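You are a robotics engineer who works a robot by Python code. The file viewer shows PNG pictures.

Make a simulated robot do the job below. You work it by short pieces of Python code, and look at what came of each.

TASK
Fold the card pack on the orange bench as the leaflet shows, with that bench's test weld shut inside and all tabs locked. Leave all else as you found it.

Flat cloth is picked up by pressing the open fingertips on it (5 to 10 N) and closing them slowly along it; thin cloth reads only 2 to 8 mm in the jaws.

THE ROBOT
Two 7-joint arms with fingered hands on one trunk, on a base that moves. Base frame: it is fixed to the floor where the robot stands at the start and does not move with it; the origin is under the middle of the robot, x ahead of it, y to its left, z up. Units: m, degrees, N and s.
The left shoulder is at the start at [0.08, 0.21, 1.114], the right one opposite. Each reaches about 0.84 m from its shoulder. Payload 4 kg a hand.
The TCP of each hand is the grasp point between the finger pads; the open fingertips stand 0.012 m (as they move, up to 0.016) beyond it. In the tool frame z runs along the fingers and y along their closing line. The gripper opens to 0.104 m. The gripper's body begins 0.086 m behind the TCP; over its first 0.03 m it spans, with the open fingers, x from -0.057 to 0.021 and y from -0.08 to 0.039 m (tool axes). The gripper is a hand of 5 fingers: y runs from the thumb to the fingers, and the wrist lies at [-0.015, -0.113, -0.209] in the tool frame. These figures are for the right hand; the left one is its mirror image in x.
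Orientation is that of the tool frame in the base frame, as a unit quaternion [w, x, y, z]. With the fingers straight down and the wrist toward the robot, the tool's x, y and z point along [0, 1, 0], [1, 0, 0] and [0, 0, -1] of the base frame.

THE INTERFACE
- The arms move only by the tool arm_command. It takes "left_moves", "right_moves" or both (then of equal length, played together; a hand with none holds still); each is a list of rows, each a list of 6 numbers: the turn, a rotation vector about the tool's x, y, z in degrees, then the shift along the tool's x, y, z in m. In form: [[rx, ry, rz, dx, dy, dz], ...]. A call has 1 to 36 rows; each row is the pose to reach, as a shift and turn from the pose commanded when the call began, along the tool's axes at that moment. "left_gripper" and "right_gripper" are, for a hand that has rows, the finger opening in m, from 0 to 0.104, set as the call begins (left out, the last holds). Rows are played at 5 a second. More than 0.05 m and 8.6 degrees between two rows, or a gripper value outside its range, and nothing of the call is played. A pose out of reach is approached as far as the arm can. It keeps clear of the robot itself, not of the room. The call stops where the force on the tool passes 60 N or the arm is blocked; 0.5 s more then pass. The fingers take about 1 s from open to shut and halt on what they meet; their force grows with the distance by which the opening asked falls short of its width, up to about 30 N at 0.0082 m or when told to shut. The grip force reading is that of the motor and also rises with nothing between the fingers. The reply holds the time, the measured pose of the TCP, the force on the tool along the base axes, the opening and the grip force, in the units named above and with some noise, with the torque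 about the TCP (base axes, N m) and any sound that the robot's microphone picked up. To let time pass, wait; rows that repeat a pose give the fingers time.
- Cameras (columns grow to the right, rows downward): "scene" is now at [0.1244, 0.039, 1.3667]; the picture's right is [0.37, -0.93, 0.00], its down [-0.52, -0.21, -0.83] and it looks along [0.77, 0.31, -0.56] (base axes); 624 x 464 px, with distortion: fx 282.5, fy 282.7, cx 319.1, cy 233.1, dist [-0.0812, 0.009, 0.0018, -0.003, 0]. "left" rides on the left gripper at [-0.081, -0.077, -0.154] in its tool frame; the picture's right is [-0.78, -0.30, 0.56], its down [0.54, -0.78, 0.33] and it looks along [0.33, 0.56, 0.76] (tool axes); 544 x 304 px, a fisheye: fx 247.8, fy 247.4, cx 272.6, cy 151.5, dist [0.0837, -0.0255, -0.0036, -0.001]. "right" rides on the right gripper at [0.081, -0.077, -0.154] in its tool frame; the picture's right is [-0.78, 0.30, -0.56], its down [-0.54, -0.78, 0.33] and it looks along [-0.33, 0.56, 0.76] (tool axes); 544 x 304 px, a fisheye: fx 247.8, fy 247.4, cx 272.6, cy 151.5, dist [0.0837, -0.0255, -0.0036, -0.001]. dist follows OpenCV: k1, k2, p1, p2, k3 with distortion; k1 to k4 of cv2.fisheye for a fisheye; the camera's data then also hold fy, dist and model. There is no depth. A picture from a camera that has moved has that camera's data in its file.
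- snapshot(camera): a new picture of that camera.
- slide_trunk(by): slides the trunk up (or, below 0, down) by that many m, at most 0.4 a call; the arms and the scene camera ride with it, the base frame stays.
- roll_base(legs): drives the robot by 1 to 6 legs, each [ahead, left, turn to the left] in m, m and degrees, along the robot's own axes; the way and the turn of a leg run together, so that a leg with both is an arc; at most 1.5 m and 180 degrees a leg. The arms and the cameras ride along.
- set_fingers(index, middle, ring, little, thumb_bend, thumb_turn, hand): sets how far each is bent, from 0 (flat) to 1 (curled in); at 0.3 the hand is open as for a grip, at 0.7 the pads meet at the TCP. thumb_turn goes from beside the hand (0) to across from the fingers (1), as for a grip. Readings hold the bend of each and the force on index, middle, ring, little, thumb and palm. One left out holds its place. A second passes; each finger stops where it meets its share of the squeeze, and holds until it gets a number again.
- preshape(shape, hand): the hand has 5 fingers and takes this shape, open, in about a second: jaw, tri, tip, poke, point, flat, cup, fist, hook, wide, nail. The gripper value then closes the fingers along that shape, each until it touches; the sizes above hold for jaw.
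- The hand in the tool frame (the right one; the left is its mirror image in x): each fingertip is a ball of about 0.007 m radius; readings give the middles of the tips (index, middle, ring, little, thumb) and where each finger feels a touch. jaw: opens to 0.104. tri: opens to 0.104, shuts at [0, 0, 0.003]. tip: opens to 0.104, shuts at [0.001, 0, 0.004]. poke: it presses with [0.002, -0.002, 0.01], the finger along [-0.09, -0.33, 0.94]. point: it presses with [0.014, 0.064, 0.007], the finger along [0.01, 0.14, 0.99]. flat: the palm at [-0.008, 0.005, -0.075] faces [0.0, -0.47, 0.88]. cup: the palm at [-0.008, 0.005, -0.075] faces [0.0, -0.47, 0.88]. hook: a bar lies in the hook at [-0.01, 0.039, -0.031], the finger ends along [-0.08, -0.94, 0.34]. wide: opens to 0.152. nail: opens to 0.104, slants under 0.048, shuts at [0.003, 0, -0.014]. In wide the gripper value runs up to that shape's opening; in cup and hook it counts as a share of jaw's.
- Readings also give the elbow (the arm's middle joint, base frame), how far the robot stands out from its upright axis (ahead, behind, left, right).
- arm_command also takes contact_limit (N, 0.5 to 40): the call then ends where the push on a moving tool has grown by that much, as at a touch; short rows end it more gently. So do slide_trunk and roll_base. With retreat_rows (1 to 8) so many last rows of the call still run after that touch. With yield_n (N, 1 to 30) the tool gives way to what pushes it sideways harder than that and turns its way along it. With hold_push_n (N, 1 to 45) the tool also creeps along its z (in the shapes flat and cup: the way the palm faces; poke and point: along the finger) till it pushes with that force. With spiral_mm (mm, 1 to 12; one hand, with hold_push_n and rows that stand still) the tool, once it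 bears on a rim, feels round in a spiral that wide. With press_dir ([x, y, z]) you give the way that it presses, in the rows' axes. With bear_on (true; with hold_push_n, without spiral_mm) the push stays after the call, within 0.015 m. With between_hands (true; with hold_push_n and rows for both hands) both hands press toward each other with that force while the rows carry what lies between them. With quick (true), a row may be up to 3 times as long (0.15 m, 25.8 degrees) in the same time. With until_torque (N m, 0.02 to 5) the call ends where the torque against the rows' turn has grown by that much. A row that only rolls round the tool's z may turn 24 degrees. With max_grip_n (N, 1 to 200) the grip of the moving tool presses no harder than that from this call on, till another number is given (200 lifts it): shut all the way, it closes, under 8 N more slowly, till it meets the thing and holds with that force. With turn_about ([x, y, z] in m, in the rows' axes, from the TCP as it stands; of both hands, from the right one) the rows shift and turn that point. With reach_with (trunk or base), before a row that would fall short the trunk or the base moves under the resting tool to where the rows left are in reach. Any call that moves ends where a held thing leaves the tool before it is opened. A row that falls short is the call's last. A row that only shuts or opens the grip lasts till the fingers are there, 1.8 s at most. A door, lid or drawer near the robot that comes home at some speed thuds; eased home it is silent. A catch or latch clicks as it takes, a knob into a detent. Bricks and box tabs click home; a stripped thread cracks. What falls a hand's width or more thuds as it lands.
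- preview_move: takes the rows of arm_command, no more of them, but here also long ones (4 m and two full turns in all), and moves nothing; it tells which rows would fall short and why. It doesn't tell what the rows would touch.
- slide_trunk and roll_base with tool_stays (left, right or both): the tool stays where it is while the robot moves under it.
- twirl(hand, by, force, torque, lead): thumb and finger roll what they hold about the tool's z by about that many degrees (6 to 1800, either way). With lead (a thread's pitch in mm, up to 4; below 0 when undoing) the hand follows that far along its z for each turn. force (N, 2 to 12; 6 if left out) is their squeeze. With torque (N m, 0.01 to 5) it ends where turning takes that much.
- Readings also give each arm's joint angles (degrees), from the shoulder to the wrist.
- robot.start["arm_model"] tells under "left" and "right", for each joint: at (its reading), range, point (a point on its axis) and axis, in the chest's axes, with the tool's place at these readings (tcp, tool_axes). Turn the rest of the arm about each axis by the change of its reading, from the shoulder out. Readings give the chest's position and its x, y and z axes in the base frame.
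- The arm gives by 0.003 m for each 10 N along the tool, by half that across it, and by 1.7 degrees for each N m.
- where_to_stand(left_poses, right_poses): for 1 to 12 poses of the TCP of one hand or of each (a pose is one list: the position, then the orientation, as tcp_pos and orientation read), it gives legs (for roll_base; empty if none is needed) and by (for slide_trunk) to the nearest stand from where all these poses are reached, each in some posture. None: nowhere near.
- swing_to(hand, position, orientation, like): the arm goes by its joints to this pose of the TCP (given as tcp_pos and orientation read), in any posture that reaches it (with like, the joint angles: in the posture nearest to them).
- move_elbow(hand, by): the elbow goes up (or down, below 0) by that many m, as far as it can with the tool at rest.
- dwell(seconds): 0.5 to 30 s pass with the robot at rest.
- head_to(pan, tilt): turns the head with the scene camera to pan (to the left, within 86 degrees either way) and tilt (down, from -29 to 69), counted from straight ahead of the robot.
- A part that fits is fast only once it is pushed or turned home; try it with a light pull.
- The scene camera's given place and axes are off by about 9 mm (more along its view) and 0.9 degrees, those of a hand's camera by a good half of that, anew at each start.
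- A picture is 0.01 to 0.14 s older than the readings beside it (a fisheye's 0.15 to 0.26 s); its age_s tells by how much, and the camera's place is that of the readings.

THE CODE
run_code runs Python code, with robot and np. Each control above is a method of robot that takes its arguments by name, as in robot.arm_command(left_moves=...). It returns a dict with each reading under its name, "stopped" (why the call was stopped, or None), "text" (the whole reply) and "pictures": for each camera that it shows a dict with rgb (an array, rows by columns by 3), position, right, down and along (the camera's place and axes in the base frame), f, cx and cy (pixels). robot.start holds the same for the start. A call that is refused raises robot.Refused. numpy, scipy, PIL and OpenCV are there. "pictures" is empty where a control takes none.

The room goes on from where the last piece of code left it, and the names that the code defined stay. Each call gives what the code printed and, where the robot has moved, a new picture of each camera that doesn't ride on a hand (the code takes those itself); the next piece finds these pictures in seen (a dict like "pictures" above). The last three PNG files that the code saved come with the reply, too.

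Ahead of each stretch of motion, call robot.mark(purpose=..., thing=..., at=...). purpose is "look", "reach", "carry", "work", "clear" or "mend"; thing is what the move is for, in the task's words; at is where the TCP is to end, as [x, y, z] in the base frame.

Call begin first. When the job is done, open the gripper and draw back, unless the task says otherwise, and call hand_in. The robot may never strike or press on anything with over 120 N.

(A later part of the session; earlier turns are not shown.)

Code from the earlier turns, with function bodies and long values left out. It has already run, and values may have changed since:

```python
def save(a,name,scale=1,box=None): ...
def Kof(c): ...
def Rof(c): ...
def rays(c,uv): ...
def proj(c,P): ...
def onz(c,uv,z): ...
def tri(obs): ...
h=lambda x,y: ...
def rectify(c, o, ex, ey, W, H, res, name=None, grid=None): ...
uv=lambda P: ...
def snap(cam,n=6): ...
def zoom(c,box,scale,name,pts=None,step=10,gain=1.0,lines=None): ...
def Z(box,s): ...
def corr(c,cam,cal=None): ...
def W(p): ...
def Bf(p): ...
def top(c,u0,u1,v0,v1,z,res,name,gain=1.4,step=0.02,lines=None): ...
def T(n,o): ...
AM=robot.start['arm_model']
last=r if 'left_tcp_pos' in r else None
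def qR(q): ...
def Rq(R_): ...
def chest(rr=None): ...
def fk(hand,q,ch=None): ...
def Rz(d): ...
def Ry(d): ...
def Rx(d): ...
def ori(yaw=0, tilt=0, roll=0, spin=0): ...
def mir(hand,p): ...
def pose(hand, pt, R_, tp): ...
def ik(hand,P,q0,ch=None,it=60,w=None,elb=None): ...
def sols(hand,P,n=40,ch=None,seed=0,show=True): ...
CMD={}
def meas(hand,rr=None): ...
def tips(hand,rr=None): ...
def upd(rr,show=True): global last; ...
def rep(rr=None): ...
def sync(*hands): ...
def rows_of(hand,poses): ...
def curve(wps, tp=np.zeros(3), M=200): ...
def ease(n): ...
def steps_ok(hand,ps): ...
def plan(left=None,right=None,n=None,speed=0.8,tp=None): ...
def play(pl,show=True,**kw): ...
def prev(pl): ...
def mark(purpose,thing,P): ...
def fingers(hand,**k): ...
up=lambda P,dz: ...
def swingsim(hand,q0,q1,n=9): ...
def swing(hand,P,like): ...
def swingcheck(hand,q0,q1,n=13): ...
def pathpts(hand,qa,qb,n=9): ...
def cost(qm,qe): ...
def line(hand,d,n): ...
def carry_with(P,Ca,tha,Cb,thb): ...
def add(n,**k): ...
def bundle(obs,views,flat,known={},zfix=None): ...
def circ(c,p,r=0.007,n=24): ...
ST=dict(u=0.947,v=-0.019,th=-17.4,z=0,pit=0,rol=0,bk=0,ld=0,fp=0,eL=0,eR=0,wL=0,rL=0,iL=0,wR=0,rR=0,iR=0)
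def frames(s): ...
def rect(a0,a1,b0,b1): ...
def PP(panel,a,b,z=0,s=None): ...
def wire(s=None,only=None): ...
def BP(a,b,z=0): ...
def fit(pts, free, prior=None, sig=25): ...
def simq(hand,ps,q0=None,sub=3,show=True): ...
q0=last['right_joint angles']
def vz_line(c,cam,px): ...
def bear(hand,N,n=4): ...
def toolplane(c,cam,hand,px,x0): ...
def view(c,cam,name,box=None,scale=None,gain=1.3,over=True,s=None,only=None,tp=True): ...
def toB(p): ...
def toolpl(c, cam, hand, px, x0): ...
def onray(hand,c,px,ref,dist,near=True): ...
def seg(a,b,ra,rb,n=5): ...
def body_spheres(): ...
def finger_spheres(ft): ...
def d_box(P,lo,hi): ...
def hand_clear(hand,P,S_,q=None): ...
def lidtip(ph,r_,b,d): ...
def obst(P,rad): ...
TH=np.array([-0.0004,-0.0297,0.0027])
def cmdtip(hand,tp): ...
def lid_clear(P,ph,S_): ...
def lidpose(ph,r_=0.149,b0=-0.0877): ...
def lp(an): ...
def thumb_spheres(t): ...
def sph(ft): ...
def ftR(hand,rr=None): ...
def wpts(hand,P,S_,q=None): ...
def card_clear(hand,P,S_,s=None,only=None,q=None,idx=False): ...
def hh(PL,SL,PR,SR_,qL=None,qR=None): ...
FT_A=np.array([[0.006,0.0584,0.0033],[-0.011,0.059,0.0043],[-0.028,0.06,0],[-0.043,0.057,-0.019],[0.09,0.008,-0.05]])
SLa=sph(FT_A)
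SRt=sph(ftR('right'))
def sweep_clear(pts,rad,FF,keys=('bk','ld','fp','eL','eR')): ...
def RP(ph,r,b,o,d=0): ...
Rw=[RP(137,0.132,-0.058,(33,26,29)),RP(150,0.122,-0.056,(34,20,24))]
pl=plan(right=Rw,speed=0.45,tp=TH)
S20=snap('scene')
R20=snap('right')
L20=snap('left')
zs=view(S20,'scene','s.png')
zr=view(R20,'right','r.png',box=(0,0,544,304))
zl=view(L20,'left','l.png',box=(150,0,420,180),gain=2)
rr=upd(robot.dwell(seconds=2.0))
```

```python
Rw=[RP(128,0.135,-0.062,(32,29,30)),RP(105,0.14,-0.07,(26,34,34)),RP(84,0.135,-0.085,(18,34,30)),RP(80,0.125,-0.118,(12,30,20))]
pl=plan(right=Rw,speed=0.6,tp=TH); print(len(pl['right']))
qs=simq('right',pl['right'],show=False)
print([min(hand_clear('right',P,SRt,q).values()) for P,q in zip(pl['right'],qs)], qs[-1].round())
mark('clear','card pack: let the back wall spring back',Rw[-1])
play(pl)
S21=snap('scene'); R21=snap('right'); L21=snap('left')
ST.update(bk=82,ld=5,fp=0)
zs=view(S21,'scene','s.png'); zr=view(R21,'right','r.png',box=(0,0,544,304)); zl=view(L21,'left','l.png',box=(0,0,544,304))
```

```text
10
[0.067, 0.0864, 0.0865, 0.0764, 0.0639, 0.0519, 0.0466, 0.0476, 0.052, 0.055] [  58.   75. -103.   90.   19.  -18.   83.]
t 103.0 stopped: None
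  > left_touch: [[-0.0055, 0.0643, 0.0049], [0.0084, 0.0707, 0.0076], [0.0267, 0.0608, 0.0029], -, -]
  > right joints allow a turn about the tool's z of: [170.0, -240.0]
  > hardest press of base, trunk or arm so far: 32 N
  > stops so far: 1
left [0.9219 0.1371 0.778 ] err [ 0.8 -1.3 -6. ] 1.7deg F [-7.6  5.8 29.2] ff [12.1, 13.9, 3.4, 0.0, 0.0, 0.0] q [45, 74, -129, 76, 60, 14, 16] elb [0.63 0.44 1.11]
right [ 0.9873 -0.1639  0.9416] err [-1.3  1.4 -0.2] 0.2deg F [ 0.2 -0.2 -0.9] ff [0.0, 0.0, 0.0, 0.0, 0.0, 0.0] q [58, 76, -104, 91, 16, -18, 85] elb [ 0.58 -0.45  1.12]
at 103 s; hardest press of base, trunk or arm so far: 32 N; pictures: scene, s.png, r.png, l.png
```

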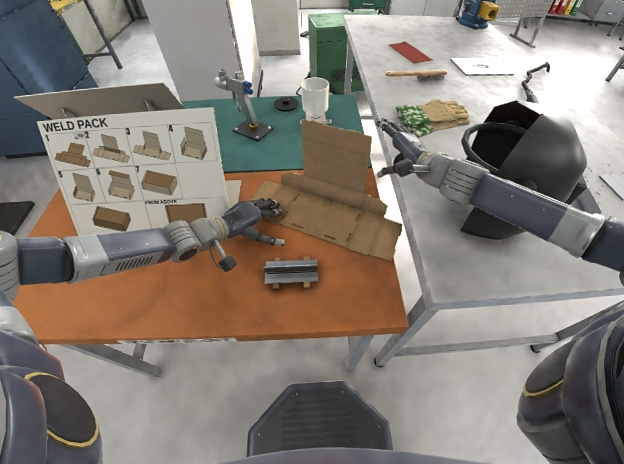

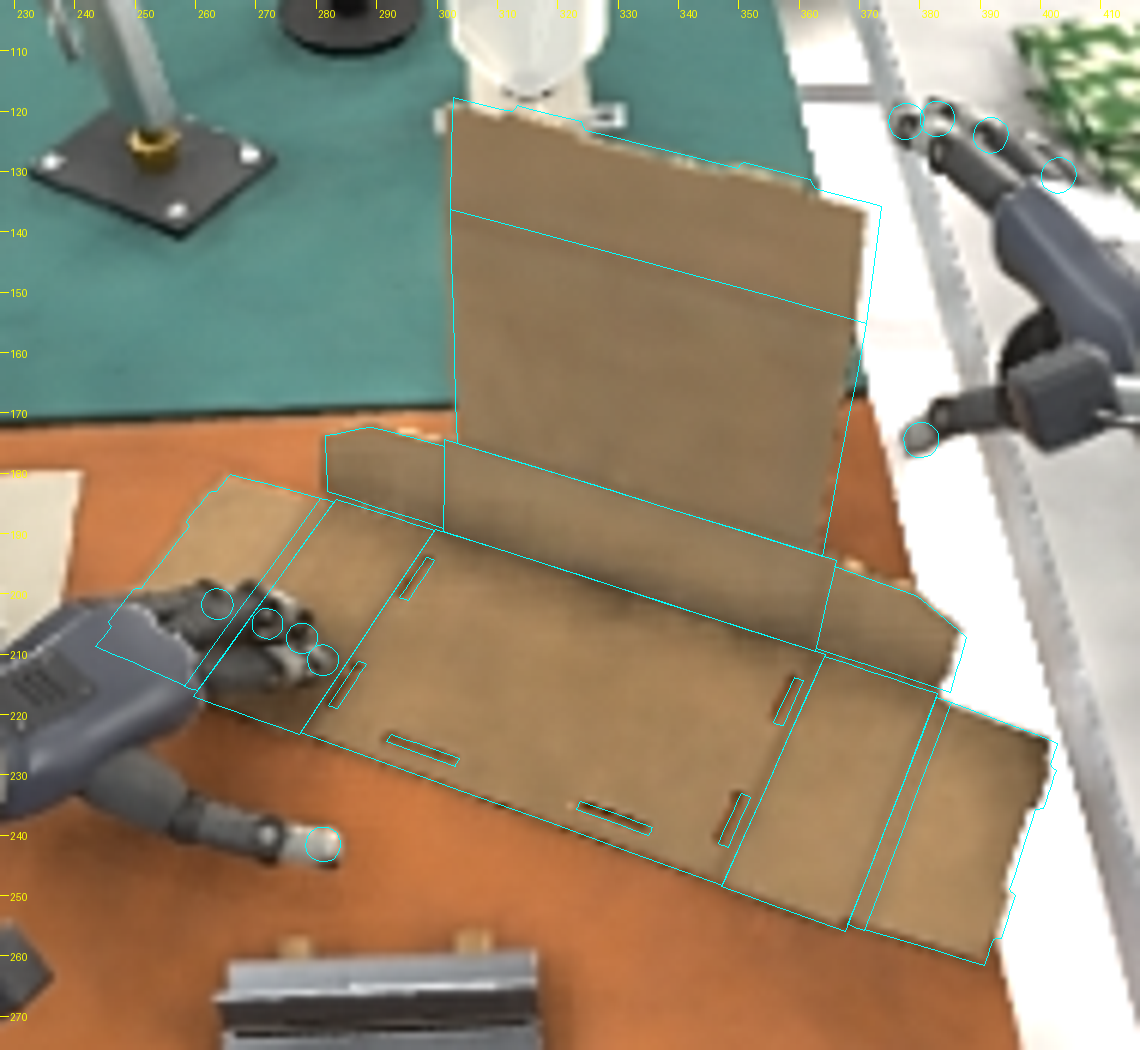

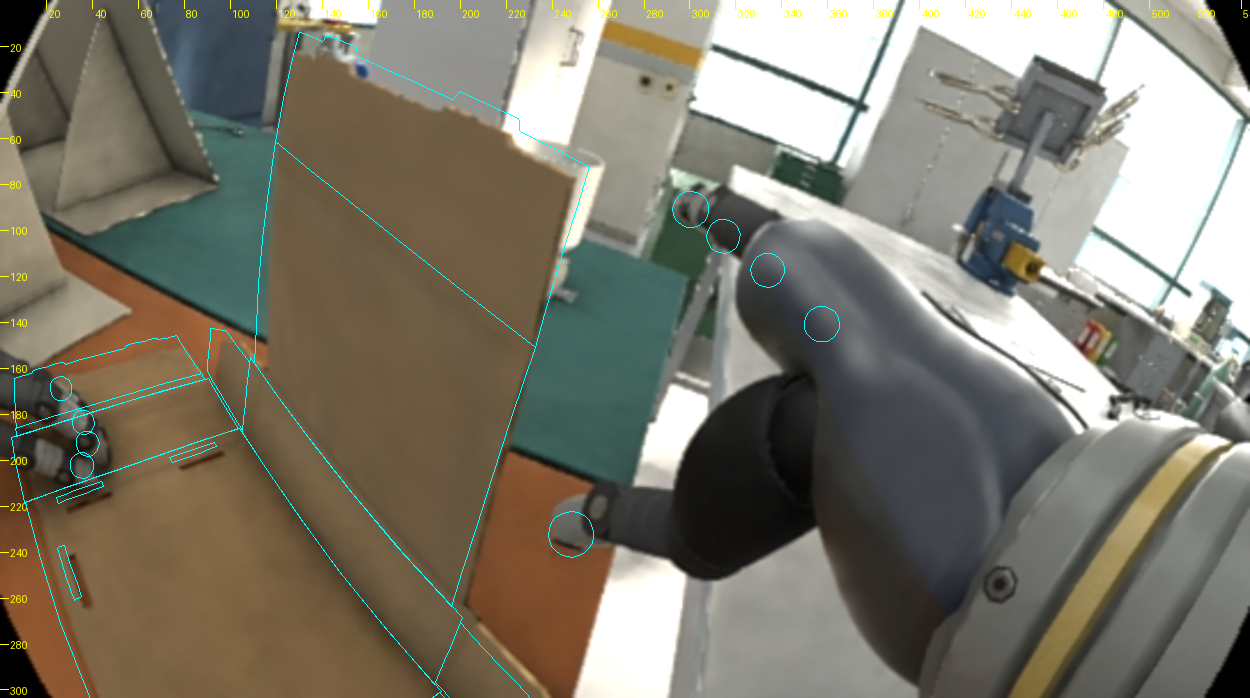

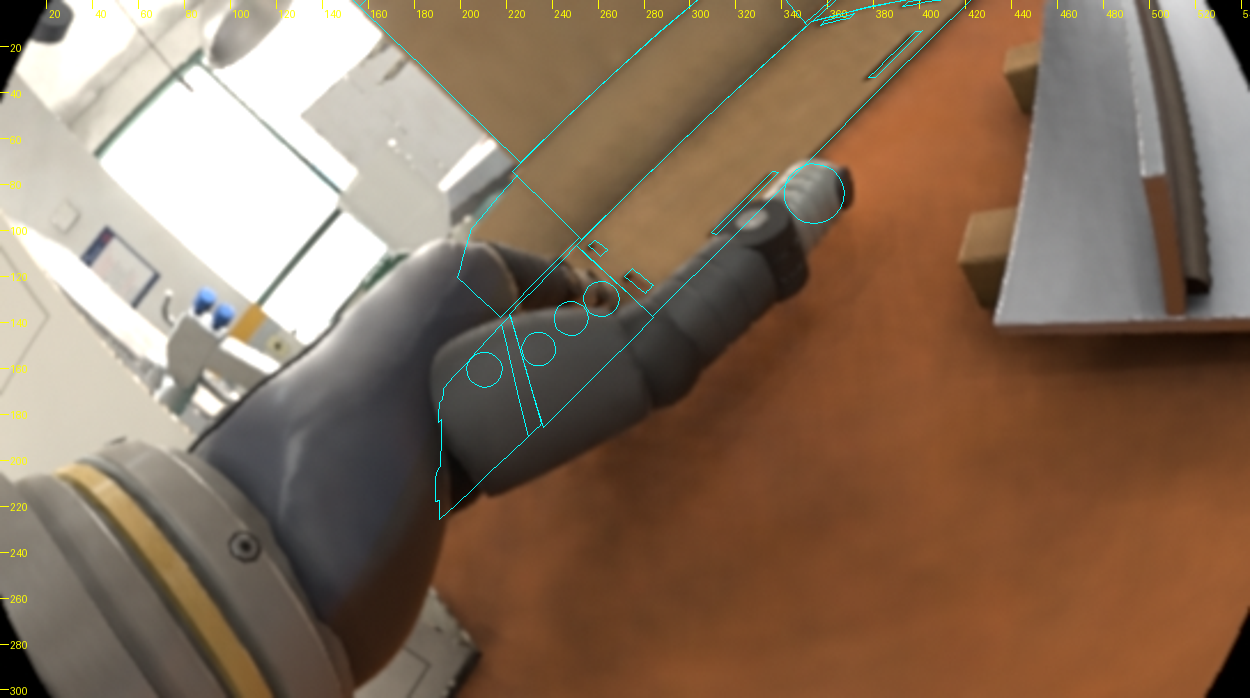

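```python
R21=snap('right'); zr=view(R21,'right','r.png',box=(0,0,544,304))
fit([(S21,'scene',zs(448,104),'fp',0.05,0.0877),(S21,'scene',zs(865,213),'fp',0.05,-0.0877),(S21,'scene',zs(326,434),'eL',0.035,0.063),(L21,'left',zl(523,160),'ld',0,0.0877),(L21,'left',zl(365,0),'ld',0.075,0.0877)][:4],['bk','ld'])
def jaw_ft(w):
    y=0.0075+w/2; z=np.interp(w,[0,0.03,0.104],[0.004,0.0042,0.0035])
    return np.array([[0.006,y-0.0005,z],[-0.011,y,z+0.0003],[-0.028,y+0.0005,0],[-0.043,y+np.interp(w,[0,0.104],[0.002,-0.003]),np.interp(w,[0,0.104],[-0.012,-0.019])],[0,-y-0.0005,0.0027]])
SJ={w:sph(jaw_ft(w)) for w in(0.104,0.08,0.06,0.04,0.02,0.0)}
def earpt(side,e,rho,h,off=0.009,bk=None):
    g=1 if side=='L' else -1; s={**ST,'e'+side:e}
    if bk is not None: s['bk']=bk
    return PP('e'+side,h,g*rho,-off,s)
for w in(0.104,0.08):
  IDX=jaw_ft(w)[0]; S_=SJ[w]; Sx=S_[:23]+S_[23:28]+S_[31:]
  for o in((-10,8,10),(0,8,10),(10,8,10),(0,4,15),(10,4,20)):
    q=np.array(last['right_joint angles']); out=[]
    for e in(-12,20,50,80,110,135):
        P=pose('right',earpt('R',e,0.044,0.026,bk=82),ori(*o),IDX); q,er=ik('right',P,q)
        c=card_clear('right',P,Sx,dict(eR=max(e,0),bk=82),None,q); hc=hand_clear('right',P,S_,q); k=min(c,key=c.get); k2=min(hc,key=hc.get)
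        out.append('%s %.0f/%s %.0f'%(k,c[k]*1000,k2,hc[k2]*1000))
    print(w,o,out,q.round())
```

```text
{'bk': 82.3, 'ld': 6.6} res [-1.4 -0.1  3.1  0.6 -0.2  0.3 -1.   1.3]
0.104 (-10, 8, 10) ['iR -1/slab -8', 'iR 2/slab -0', 'iR 6/bench 7', 'eR 11/bench 9', 'eR 13/bench 10', 'eR 7/bench 8'] [  42.   64. -108.  102.   15.  -66.   95.]
0.104 (0, 8, 10) ['iR -1/slab -10', 'iR 2/slab -3', 'iR 5/bench 7', 'iR 10/bench 9', 'wR 10/bench 10', 'eR 4/bench 8'] [  46.   72. -113.  102.   19.  -52.   91.]
0.104 (10, 8, 10) ['iR -1/slab -10', 'iR 2/slab -4', 'iR 5/bench 7', 'iR 7/bench 9', 'rR 7/bench 10', 'eR 2/bench 8'] [  48.   79. -118.  100.   24.  -37.   86.]
0.104 (0, 4, 15) ['iR 6/slab -13', 'eR 7/slab -5', 'eR 10/slab 12', 'eR 14/bench 17', 'eR 11/bench 17', 'eR 4/bench 16'] [  46.   78. -116.  100.   28.  -43.   93.]
0.104 (10, 4, 20) ['iR 6/slab -15', 'eR 9/slab -7', 'iR 12/slab 7', 'eR 14/bench 17', 'eR 8/bench 17', 'eR 1/bench 16'] [  48.   85. -123.   96.   37.  -21.   85.]
0.08 (-10, 8, 10) ['iR 2/slab -9', 'iR 6/slab -1', 'rR 9/bench 11', 'wR 10/bench 13', 'wR 11/bench 13', 'eR 6/bench 12'] [  41.   66. -108.  100.   17.  -64.   95.]
0.08 (0, 8, 10) ['iR 2/slab -10', 'iR 6/slab -3', 'iR 9/bench 11', 'rR 10/bench 13', 'eR 10/bench 13', 'eR 2/bench 12'] [  44.   74. -113.  100.   21.  -50.   92.]
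0.08 (10, 8, 10) ['iR 2/slab -10', 'iR 6/slab -3', 'iR 9/bench 11', 'iR 10/bench 13', 'eR 7/bench 13', 'eR -1/bench 12'] [  46.   81. -118.   98.   26.  -35.   86.]
0.08 (0, 4, 15) ['iR 8/slab -13', 'eR 11/slab -5', 'eR 13/slab 12', 'eR 13/bench 19', 'eR 10/bench 19', 'eR 1/bench 18'] [  44.   80. -116.   98.   30.  -41.   93.]
0.08 (10, 4, 20) ['iR 8/slab -14', 'iR 11/slab -6', 'iR 14/slab 8', 'eR 14/bench 18', 'eR 7/bench 19', 'eR -3/bench 18'] [  46.   86. -123.   94.   39.  -20.   85.]
at 103 s; hardest press of base, trunk or arm so far: 32 N; pictures: r.png
```

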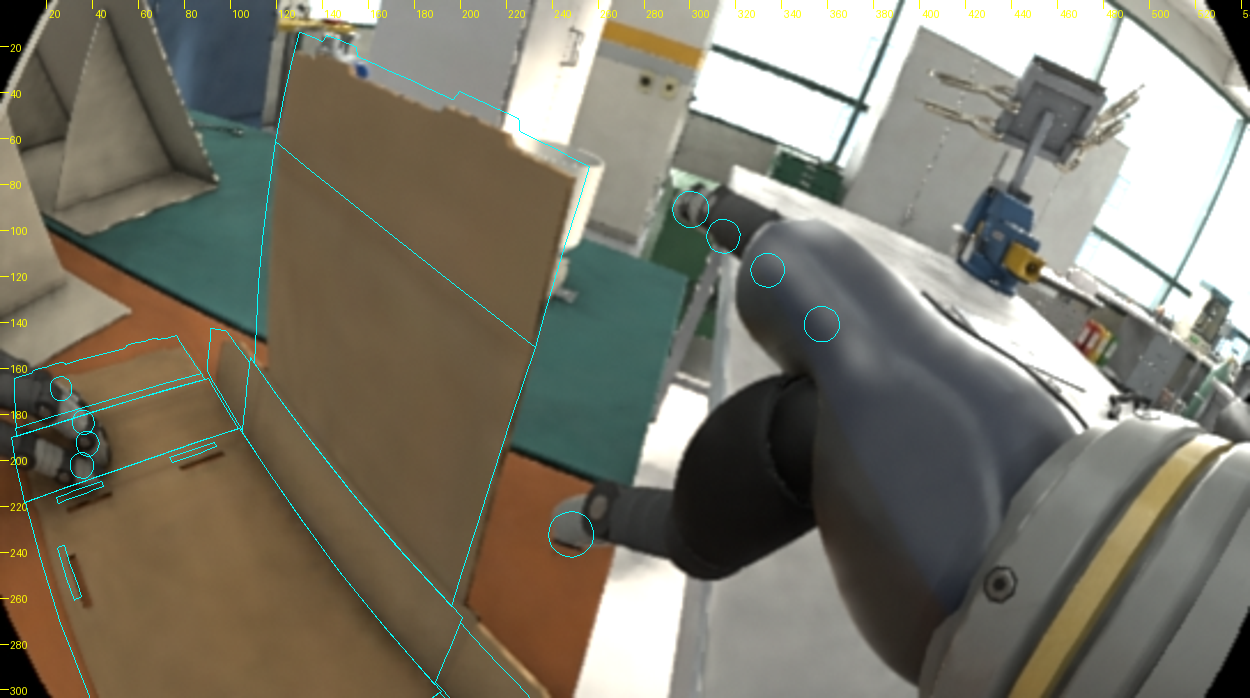

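```python
IDX=jaw_ft(0.104)[0]; S_=SJ[0.104]; Sx=S_[:28]+S_[31:]
def EP(e,rho,h,o,side='R',off=0.009): return pose('right' if side=='R' else 'left',earpt(side,e,rho,h,off),ori(*o),IDX)
pre=[EP(-15,0.05,0.085,(4,10,10),off=0.016),EP(-8,0.034,0.05,(0,5,8),off=0.013),EP(-5,0.031,0.033,(0,5,8),off=0.011)]
pl=plan(right=pre,speed=0.6,tp=IDX); qs=simq('right',pl['right'],show=False)
for P,q in zip(pl['right'],qs):
    c=card_clear('right',P,S_,None,None,q); hc=hand_clear('right',P,S_,q); k=min(c,key=c.get); k2=min(hc,key=hc.get); print(k,c[k],k2,hc[k2],'old',min(card_clear('right',P,SRt,None,None,q).values()),min(hand_clear('right',P,SRt,q).values()),q.round())
q=qs[-1]
arc=[(15,0.036,0.031),(40,0.043,0.028),(65,0.046,0.026),(90,0.047,0.025),(115,0.047,0.025),(138,0.047,0.025)]
for e,rho,h in arc:
    P=EP(e,rho,h,(0,5,8+e/30)); q,er=ik('right',P,q); c=card_clear('right',P,Sx,dict(eR=e),None,q); hc=hand_clear('right',P,S_,q); k=min(c,key=c.get); k2=min(hc,key=hc.get); print(e,k,c[k],k2,hc[k2],hh(meas('left'),SLa,P,S_,last['left_joint angles'],q),q.round())
print(AM['right']['range'])
```

```text
fp 0.0492 helm 0.0519 old 0.0374 0.0519 [  59.   79. -106.   93.   19.  -19.   86.]
eR 0.0491 helm 0.0518 old 0.0514 0.0518 [  60.   84. -110.   96.   23.  -20.   86.]
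eR 0.0545 slab 0.043 old 0.0438 0.0514 [  60.   87. -113.   98.   26.  -22.   86.]
ld 0.0528 slab 0.0324 old 0.0415 0.0388 [  59.   89. -116.   99.   29.  -25.   86.]
eR 0.0416 slab 0.0247 old 0.0433 0.0288 [  56.   91. -119.   99.   33.  -27.   85.]
eR 0.0189 slab 0.0121 old 0.0431 0.0303 [  52.   90. -120.   98.   35.  -33.   87.]
eR 0.006 slab 0.0048 old 0.0264 0.0171 [  49.   88. -120.   98.   35.  -37.   88.]
eR 0.0009 slab 0.0038 old 0.0152 0.0064 [  49.   86. -121.   97.   32.  -37.   89.]
15 eR 0.0113 slab 0.0037 0.2358 [  52.   85. -121.  101.   29.  -39.   90.]
40 eR 0.0099 slab 0.0098 0.2305 [  54.   83. -121.  104.   26.  -41.   92.]
65 eR 0.0107 bench 0.0144 0.2157 [  53.   82. -120.  107.   24.  -44.   94.]
90 eR 0.0134 bench 0.0146 0.1965 [  50.   80. -119.  106.   23.  -46.   95.]
115 eR 0.0097 bench 0.0145 0.178 [  47.   79. -118.  104.   24.  -47.   96.]
138 eR 0.0036 bench 0.0133 0.1648 [  44.   78. -116.  101.   26.  -46.   95.]
[[-107.0, 107.0], [-66.0, 124.0], [-147.0, 147.0], [2.0, 147.0], [-164.0, 164.0], [-115.0, 115.0], [-172.0, 172.0]]
at 103 s; hardest press of base, trunk or arm so far: 32 N; pictures: none, as the robot has not moved
```

```python
pre=[EP(-15,0.046,0.09,(4,10,10),off=0.018),EP(-8,0.032,0.056,(0,5,7),off=0.016),EP(-5,0.030,0.038,(0,5,6),off=0.013)]
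pl=plan(right=pre,speed=0.55,tp=IDX); print(hand_clear('right',pre[-1],S_))
mark('reach','right ear of the card pack',pre[-1])
play(pl,right_gripper=0.104)
print([toB(t).round(4).tolist() for t in tips('right')])
S22=snap('scene'); R22=snap('right')
zs=view(S22,'scene','s.png'); zr=view(R22,'right','r.png',box=(0,0,544,304))
```

```text
{'bench': 0.0195, 'slab': 0.005, 'helm': 0.1163, 'leaf': 0.3012, 'weld': 0.1617}
t 104.9 stopped: None
  > left_touch: [[-0.0059, 0.0637, 0.0041], [0.009, 0.0701, 0.0069], [0.0268, 0.0607, 0.0026], -, -]
  > right_touch: [[0.0089, 0.0524, -0.0066], -, -, -, -]
  > right joints allow a turn about the tool's z of: [140.0, -360.0]
  > hardest press of base, trunk or arm so far: 32 N
  > stops so far: 1
left [0.922  0.137  0.7782] err [ 0.9 -1.3 -5.8] 1.5deg F [-7.7  5.4 28.2] ff [11.9, 13.6, 3.4, 0.0, 0.0, 0.0] q [45, 74, -129, 76, 60, 15, 16] elb [0.63 0.44 1.11]
right [ 0.9017 -0.1726  0.836 ] err [0.4 1.8 0.3] 0.4deg F [0.4 0.2 0.8] ff [0.7, 0.0, 0.0, 0.1, 0.0, 0.1] q [48, 87, -121, 98, 31, -39, 90] elb [ 0.62 -0.43  1.18]
[[0.0871, -0.1208, 0.0385], [0.0951, -0.1364, 0.0336], [0.1027, -0.1522, 0.0367], [0.1044, -0.17, 0.0517], [-0.0161, -0.1783, 0.0254]]
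at 105 s; hardest press of base, trunk or arm so far: 32 N; pictures: scene, s.png, r.png
```

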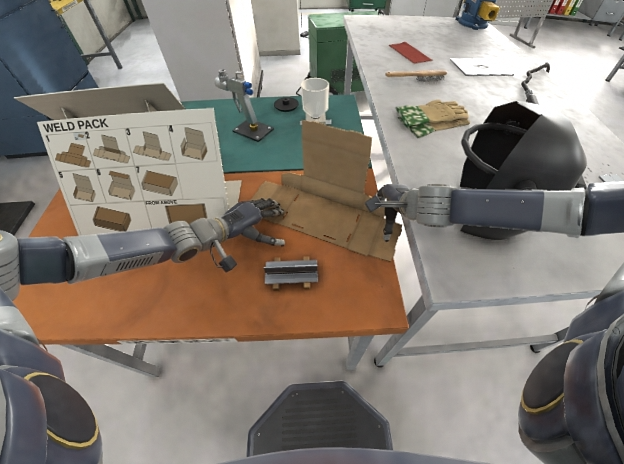

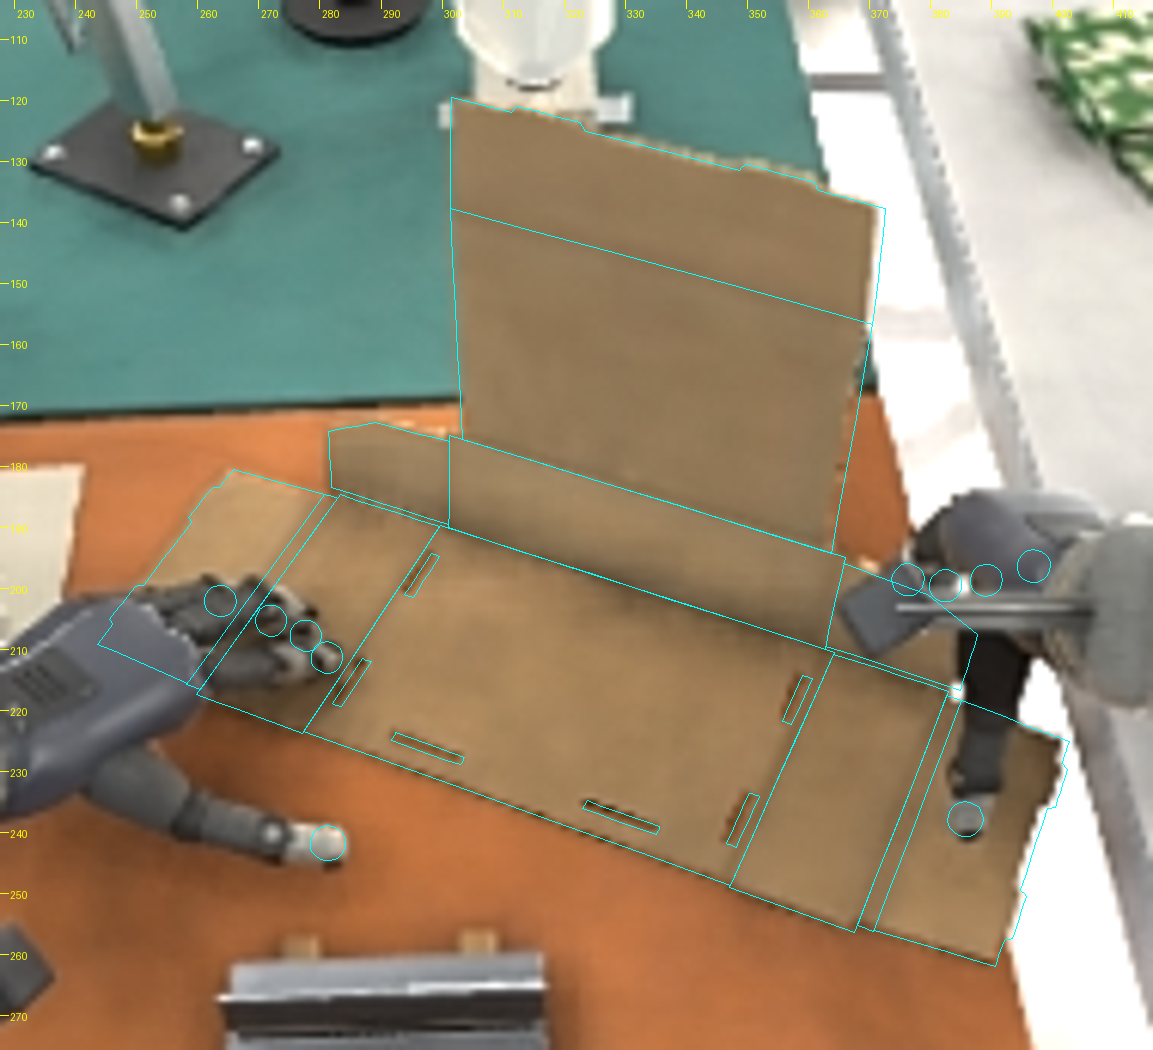

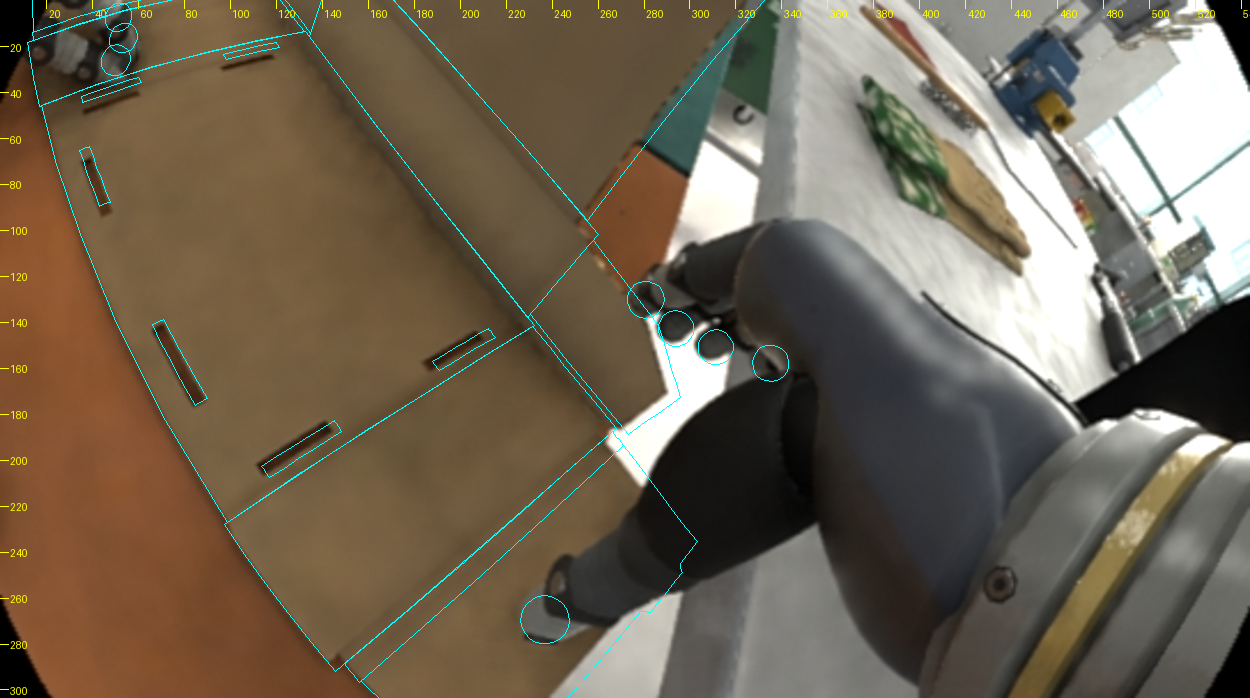

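```python
arc=[(15,0.035,0.035),(40,0.043,0.030),(65,0.046,0.027),(90,0.047,0.026),(115,0.047,0.026),(136,0.047,0.026)]
Rw=[EP(e,rho,h,(0,5,6+e/25)) for e,rho,h in arc]
pl=plan(right=Rw,n=12,tp=IDX)
mark('work','right ear of the card pack: fold it in',Rw[-1])
play(pl)
print([toB(t).round(4).tolist() for t in tips('right')])
S23=snap('scene'); R23=snap('right'); L23=snap('left'); ST['eR']=135
zs=view(S23,'scene','s.png'); zr=view(R23,'right','r.png',box=(0,0,544,304)); zl=view(L23,'left','l.png',box=(150,0,450,170),gain=1.6)
```

```text
t 107.7 stopped: None
  > left_touch: [[-0.0061, 0.0649, 0.0027], [0.0093, 0.0703, 0.0072], [0.0275, 0.0623, 0.0029], -, -]
  > right_touch: [[0.0104, 0.0618, 0.0092], -, -, -, -]
  > right joints allow a turn about the tool's z of: [130.0, -360.0]
  > hardest press of base, trunk or arm so far: 32 N
  > stops so far: 1
left [0.9222 0.1367 0.7778] err [ 1.1 -1.6 -6.2] 1.7deg F [-6.4  4.9 29.9] ff [12.3, 13.6, 3.6, 0.0, 0.0, 0.0] q [45, 74, -129, 76, 60, 15, 16] elb [0.63 0.44 1.11]
right [ 0.8773 -0.0976  0.8304] err [ 0.8  1.3 -0.2] 0.3deg F [-1.2  0.3 -0.1] ff [0.5, 0.1, 0.0, 0.1, 0.1, 0.1] q [43, 80, -117, 101, 26, -48, 96] elb [ 0.65 -0.41  1.14]
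[[0.0297, -0.0664, 0.0312], [0.0398, -0.0802, 0.0265], [0.0474, -0.0963, 0.0279], [0.0497, -0.1151, 0.0414], [-0.072, -0.1218, 0.0222]]
at 108 s; hardest press of base, trunk or arm so far: 32 N; pictures: scene, s.png, r.png, l.png
```

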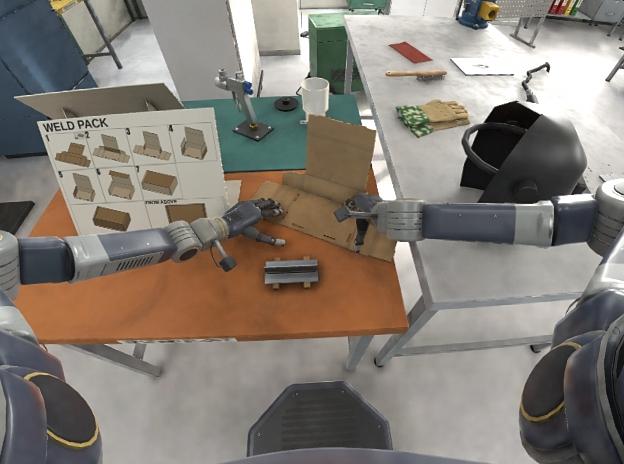

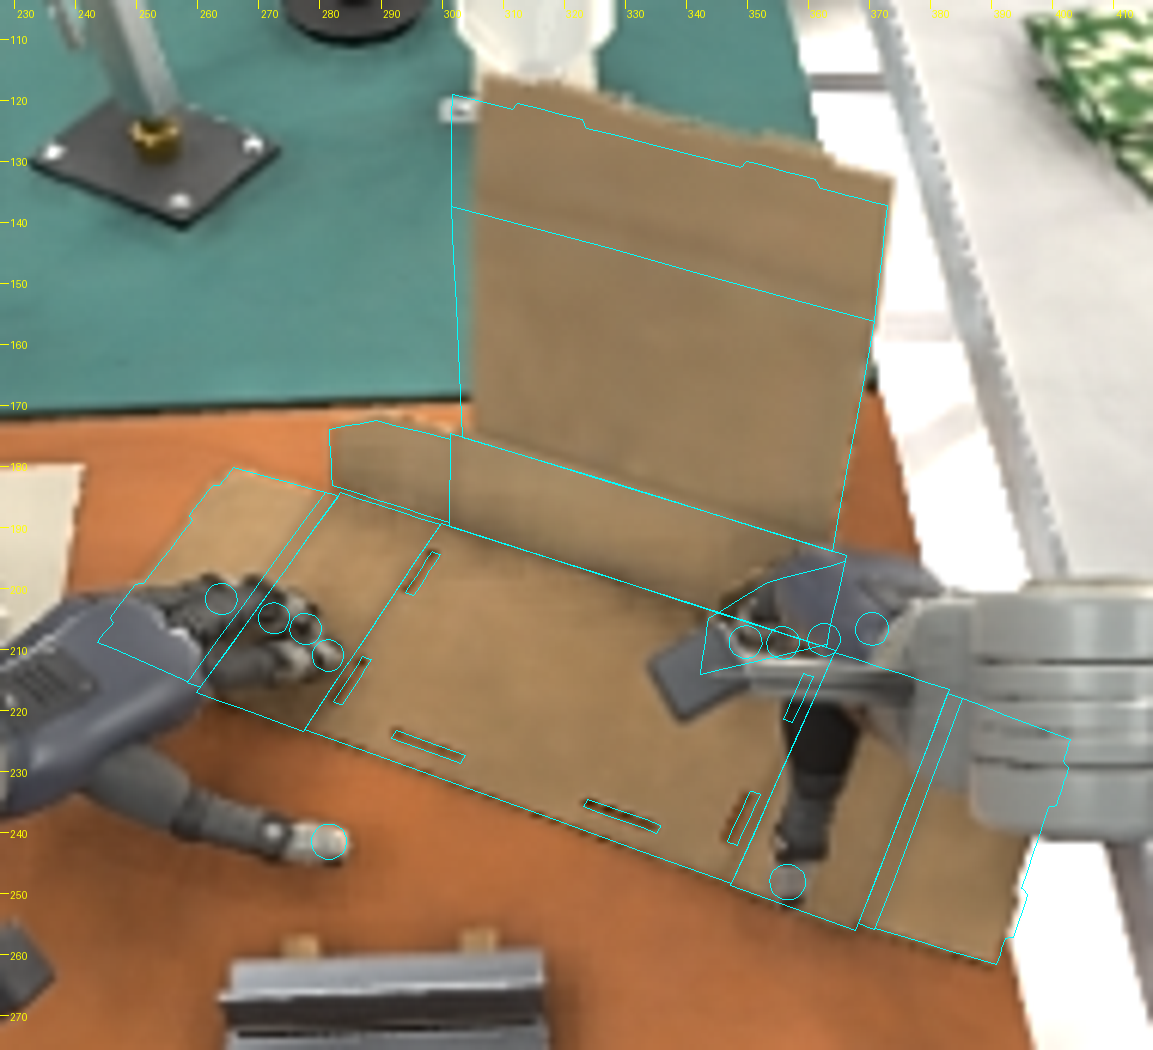

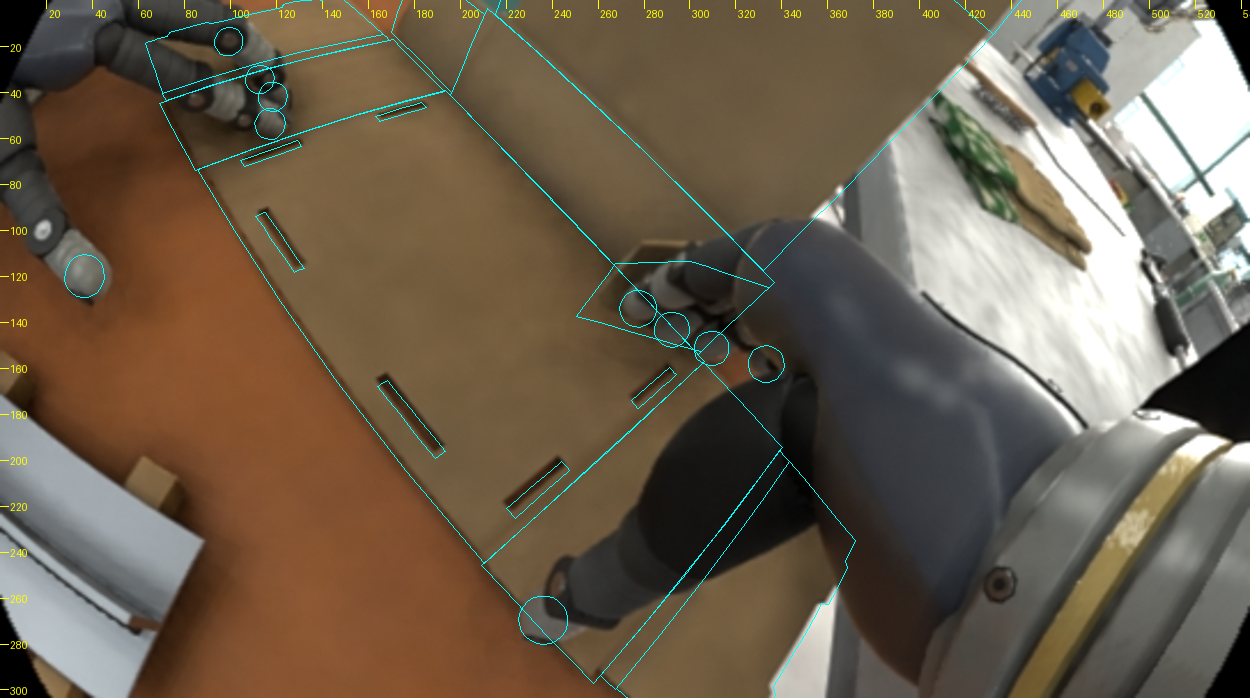

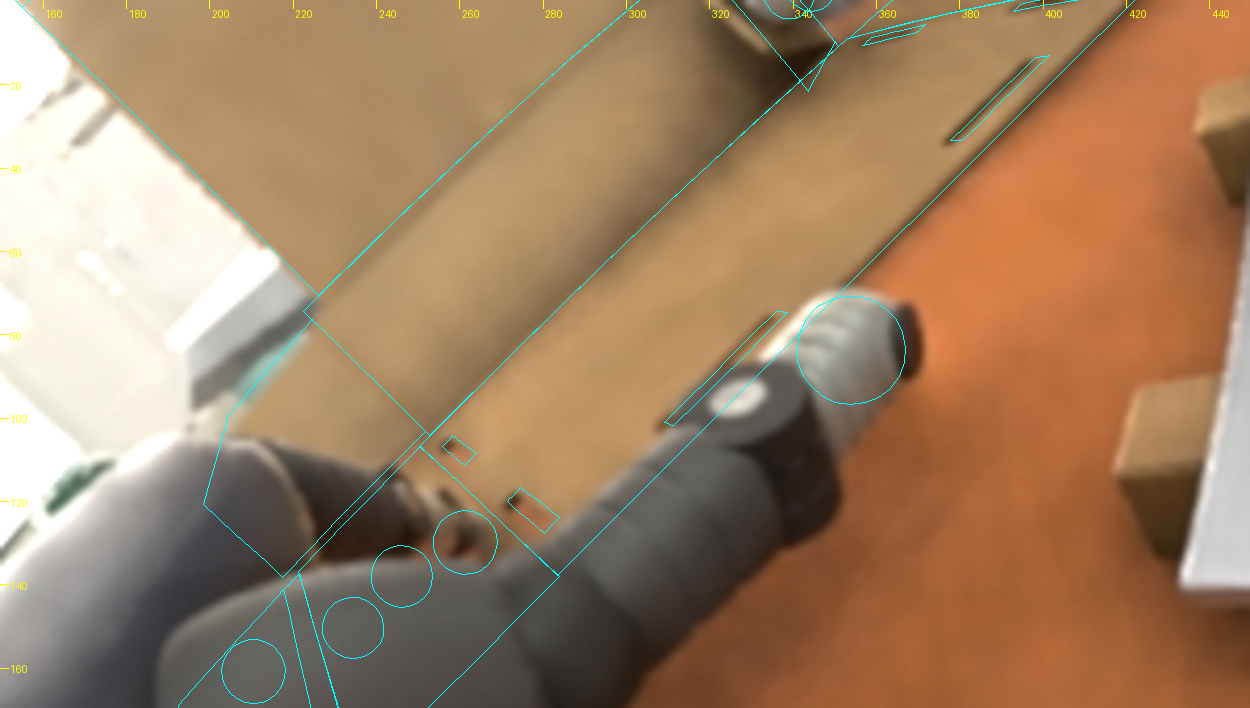

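```python
ST.update(bk=82,ld=6.6,eR=88)
F6=jaw_ft(0.06); S6=SJ[0.06]; I6=F6[0]
PRh=pose('right',BP(-0.010,-0.030,0.007),ori(33,0,0),I6)
print('thumb',toB(PRh[0]+PRh[1]@F6[4]),card_clear('right',PRh,S6))
P0=CMD['right']
Rw=[(P0[0]+Rz(ST['th'])@np.array([-0.018,-0.008,0.016]),P0[1]),pose('right',BP(-0.005,-0.055,0.066),ori(14,3,6),I6),up(PRh,0.03),up(PRh,0.002)]
pl=plan(right=Rw,speed=0.6,tp=I6); qs=simq('right',pl['right'],show=False)
for P,q in zip(pl['right'],qs):
    c=card_clear('right',P,S6,None,None,q); hc=hand_clear('right',P,S6,q); k=min(c,key=c.get); k2=min(hc,key=hc.get); print(k,c[k],k2,hc[k2],q.round())
qRh=qs[-1]
# left ear path check
IL=FT_A[0]; SLx=SLa[:28]+SLa[31:]
def EPL(e,rho,h,o,off=0.009): return pose('left',earpt('L',e,rho,h,off),ori(*o),IL)
for o in((-45,12,-5),(-50,12,-8),(-40,15,-5),(-50,20,-5)):
    q=np.array(last['left_joint angles']); out=[]
    for e,rho in((-8,0.04),(20,0.043),(50,0.046),(80,0.047),(110,0.047),(136,0.047)):
        P=EPL(e,rho,0.027,o); q,er=ik('left',P,q)
        c=card_clear('left',P,SLx,dict(eL=max(e,0)),None,q); hc=hand_clear('left',P,SLa,q); k=min(c,key=c.get); k2=min(hc,key=hc.get)
        out.append('%s %.0f/%s %.0f/h %.0f'%(k,c[k]*1000,k2,hc[k2]*1000,1000*hh(P,SLa,PRh,S6,q,qRh)))
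        if e==-8: q0=q.round()
    print(o,out,q0,q.round(),round(er,4))
```

```text
thumb [-0.0429 -0.0977  0.0082] {'base': -0.0003, 'bk': 0.031, 'ld': 0.0306, 'fp': 0.0811, 'eL': 0.1199, 'wL': 0.1175, 'rL': 0.1685, 'iL': 0.1753, 'eR': 0.0304, 'wR': 0.0003, 'rR': 0.0469, 'iR': 0.0537}
eR -0.0081 bench 0.0278 [  45.   80. -117.  105.   26.  -50.   97.]
eR -0.0022 bench 0.0404 [  44.   84. -116.  106.   30.  -48.   93.]
eR -0.005 bench 0.0501 [  42.   88. -116.  105.   36.  -44.   88.]
eR 0.0075 bench 0.056 [  39.   92. -117.  103.   42.  -41.   82.]
eR 0.0168 bench 0.0564 [  37.   94. -118.  100.   46.  -37.   77.]
eR 0.0226 bench 0.0528 [  35.   95. -120.   98.   50.  -33.   71.]
eR 0.0274 bench 0.0458 [  32.   97. -123.   95.   54.  -29.   65.]
ld 0.0317 bench 0.0357 [  30.   97. -126.   93.   58.  -25.   58.]
base 0.0174 bench 0.0195 [  29.   95. -127.   91.   57.  -23.   57.]
base 0.0017 bench 0.0038 [  29.   92. -128.   89.   54.  -23.   58.]
(-45, 12, -5) ['eL 6/leaf -8/h 82', 'eL 7/leaf -9/h 88', 'eL 7/leaf 0/h 88', 'eL 10/leaf 13/h 77', 'eL 13/bench 26/h 56', 'eL 6/bench 25/h 36'] [  14.   87. -145.   43.   25.   27.   95.] [  22.   92. -137.   70.   27.    9.   85.] 0.0
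(-50, 12, -8) ['eL 6/leaf -22/h 93', 'eL 7/leaf -21/h 100', 'eL 7/leaf -13/h 100', 'eL 12/leaf 7/h 87', 'eL 12/leaf 18/h 66', 'eL 5/bench 24/h 45'] [  12.   83. -147.   32.   23.   40.   97.] [  20.   92. -141.   63.   26.   21.   88.] 0.0
(-40, 15, -5) ['eL 3/leaf -4/h 75', 'eL 4/leaf -5/h 81', 'eL 6/leaf 3/h 80', 'eL 8/leaf 14/h 70', 'eL 14/bench 26/h 49', 'eL 8/bench 25/h 29'] [  15.   88. -147.   50.   45.   20.   79.] [  28.   86. -128.   74.   44.   -1.   60.] 0.0
(-50, 20, -5) ['eL 4/leaf -26/h 88', 'eL 5/leaf -25/h 96', 'eL 5/leaf -11/h 98', 'eL 10/leaf 2/h 89', 'eL 12/leaf 21/h 70', 'eL 5/leaf 24/h 50'] [  15.   82. -147.   37.   40.   36.   76.] [  25.   86. -135.   66.   45.   17.   58.] 0.0
at 108 s; hardest press of base, trunk or arm so far: 32 N; pictures: none, as the robot has not moved
```

```python
mark('reach','card pack: hold the base down',PRh)
play(pl,right_gripper=0.06)
mark('work','card pack: hold the base down',PRh)
bear('right',12,n=3)
print([toB(t).round(4).tolist() for t in tips('right')])
S24=snap('scene'); R24=snap('right'); L24=snap('left')
zs=view(S24,'scene','s.png'); zr=view(R24,'right','r.png',box=(0,0,544,304))
```

```text
t 111.2 stopped: None
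  > left_touch: [[-0.0057, 0.0634, 0.0026], [0.0093, 0.07, 0.007], [0.0281, 0.0625, 0.003], -, -]
  > right joints allow a turn about the tool's z of: [180.0, -10.0]
  > hardest press of base, trunk or arm so far: 32 N
  > stops so far: 1
left [0.9234 0.1363 0.7785] err [ 2.3 -2.  -5.5] 1.7deg F [-6.4  6.2 29.7] ff [12.1, 13.6, 3.9, 0.0, 0.1, 0.0] q [45, 74, -129, 75, 60, 15, 16] elb [0.63 0.45 1.11]
right [ 0.8871 -0.066   0.8165] err [0.7 1.1 1.2] 0.2deg F [-0.2  0.2  0.3] ff [0.1, 0.0, 0.1, 0.0, 0.1, 0.0] q [29, 92, -128, 90, 52, -23, 60] elb [ 0.7  -0.35  1.21]
t 111.9 stopped: None
  > left_mean force: [-6.68, 2.38, 28.5]
  > left_touch: [[-0.0044, 0.0637, 0.0034], [0.0089, 0.07, 0.0052], [0.0281, 0.0618, 0.0033], -, -]
  > right_mean force: [0.14, -0.34, 7.2]
  > right_touch: [[0.0098, 0.039, 0.0118], [-0.007, 0.0359, 0.012], -, -, [0.0032, -0.0432, 0.0113]]
  > right joints allow a turn about the tool's z of: [180.0, -10.0]
  > hardest press of base, trunk or arm so far: 32 N
  > stops so far: 1
left [0.9231 0.1362 0.7786] err [ 2.  -2.1 -5.4] 1.7deg F [-3.6  5.4 28.2] ff [11.8, 12.9, 3.7, 0.0, 0.1, 0.0] q [45, 74, -129, 75, 60, 15, 16] elb [0.64 0.44 1.11]
right [ 0.8886 -0.0647  0.8151] err [ 1.4  1.3 -1.4] 0.1deg F [-0.7 -1.8 14.9] ff [3.9, 0.9, 0.0, 0.0, 10.3, 0.1] q [29, 92, -128, 89, 52, -23, 59] elb [ 0.69 -0.36  1.21]
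[[-0.0096, -0.028, 0.0088], [0.0062, -0.0357, 0.0094], [0.0209, -0.0441, 0.0131], [0.0336, -0.0507, 0.0256], [-0.0425, -0.0953, 0.0099]]
at 112 s; hardest press of base, trunk or arm so far: 32 N; pictures: scene, s.png, r.png
```

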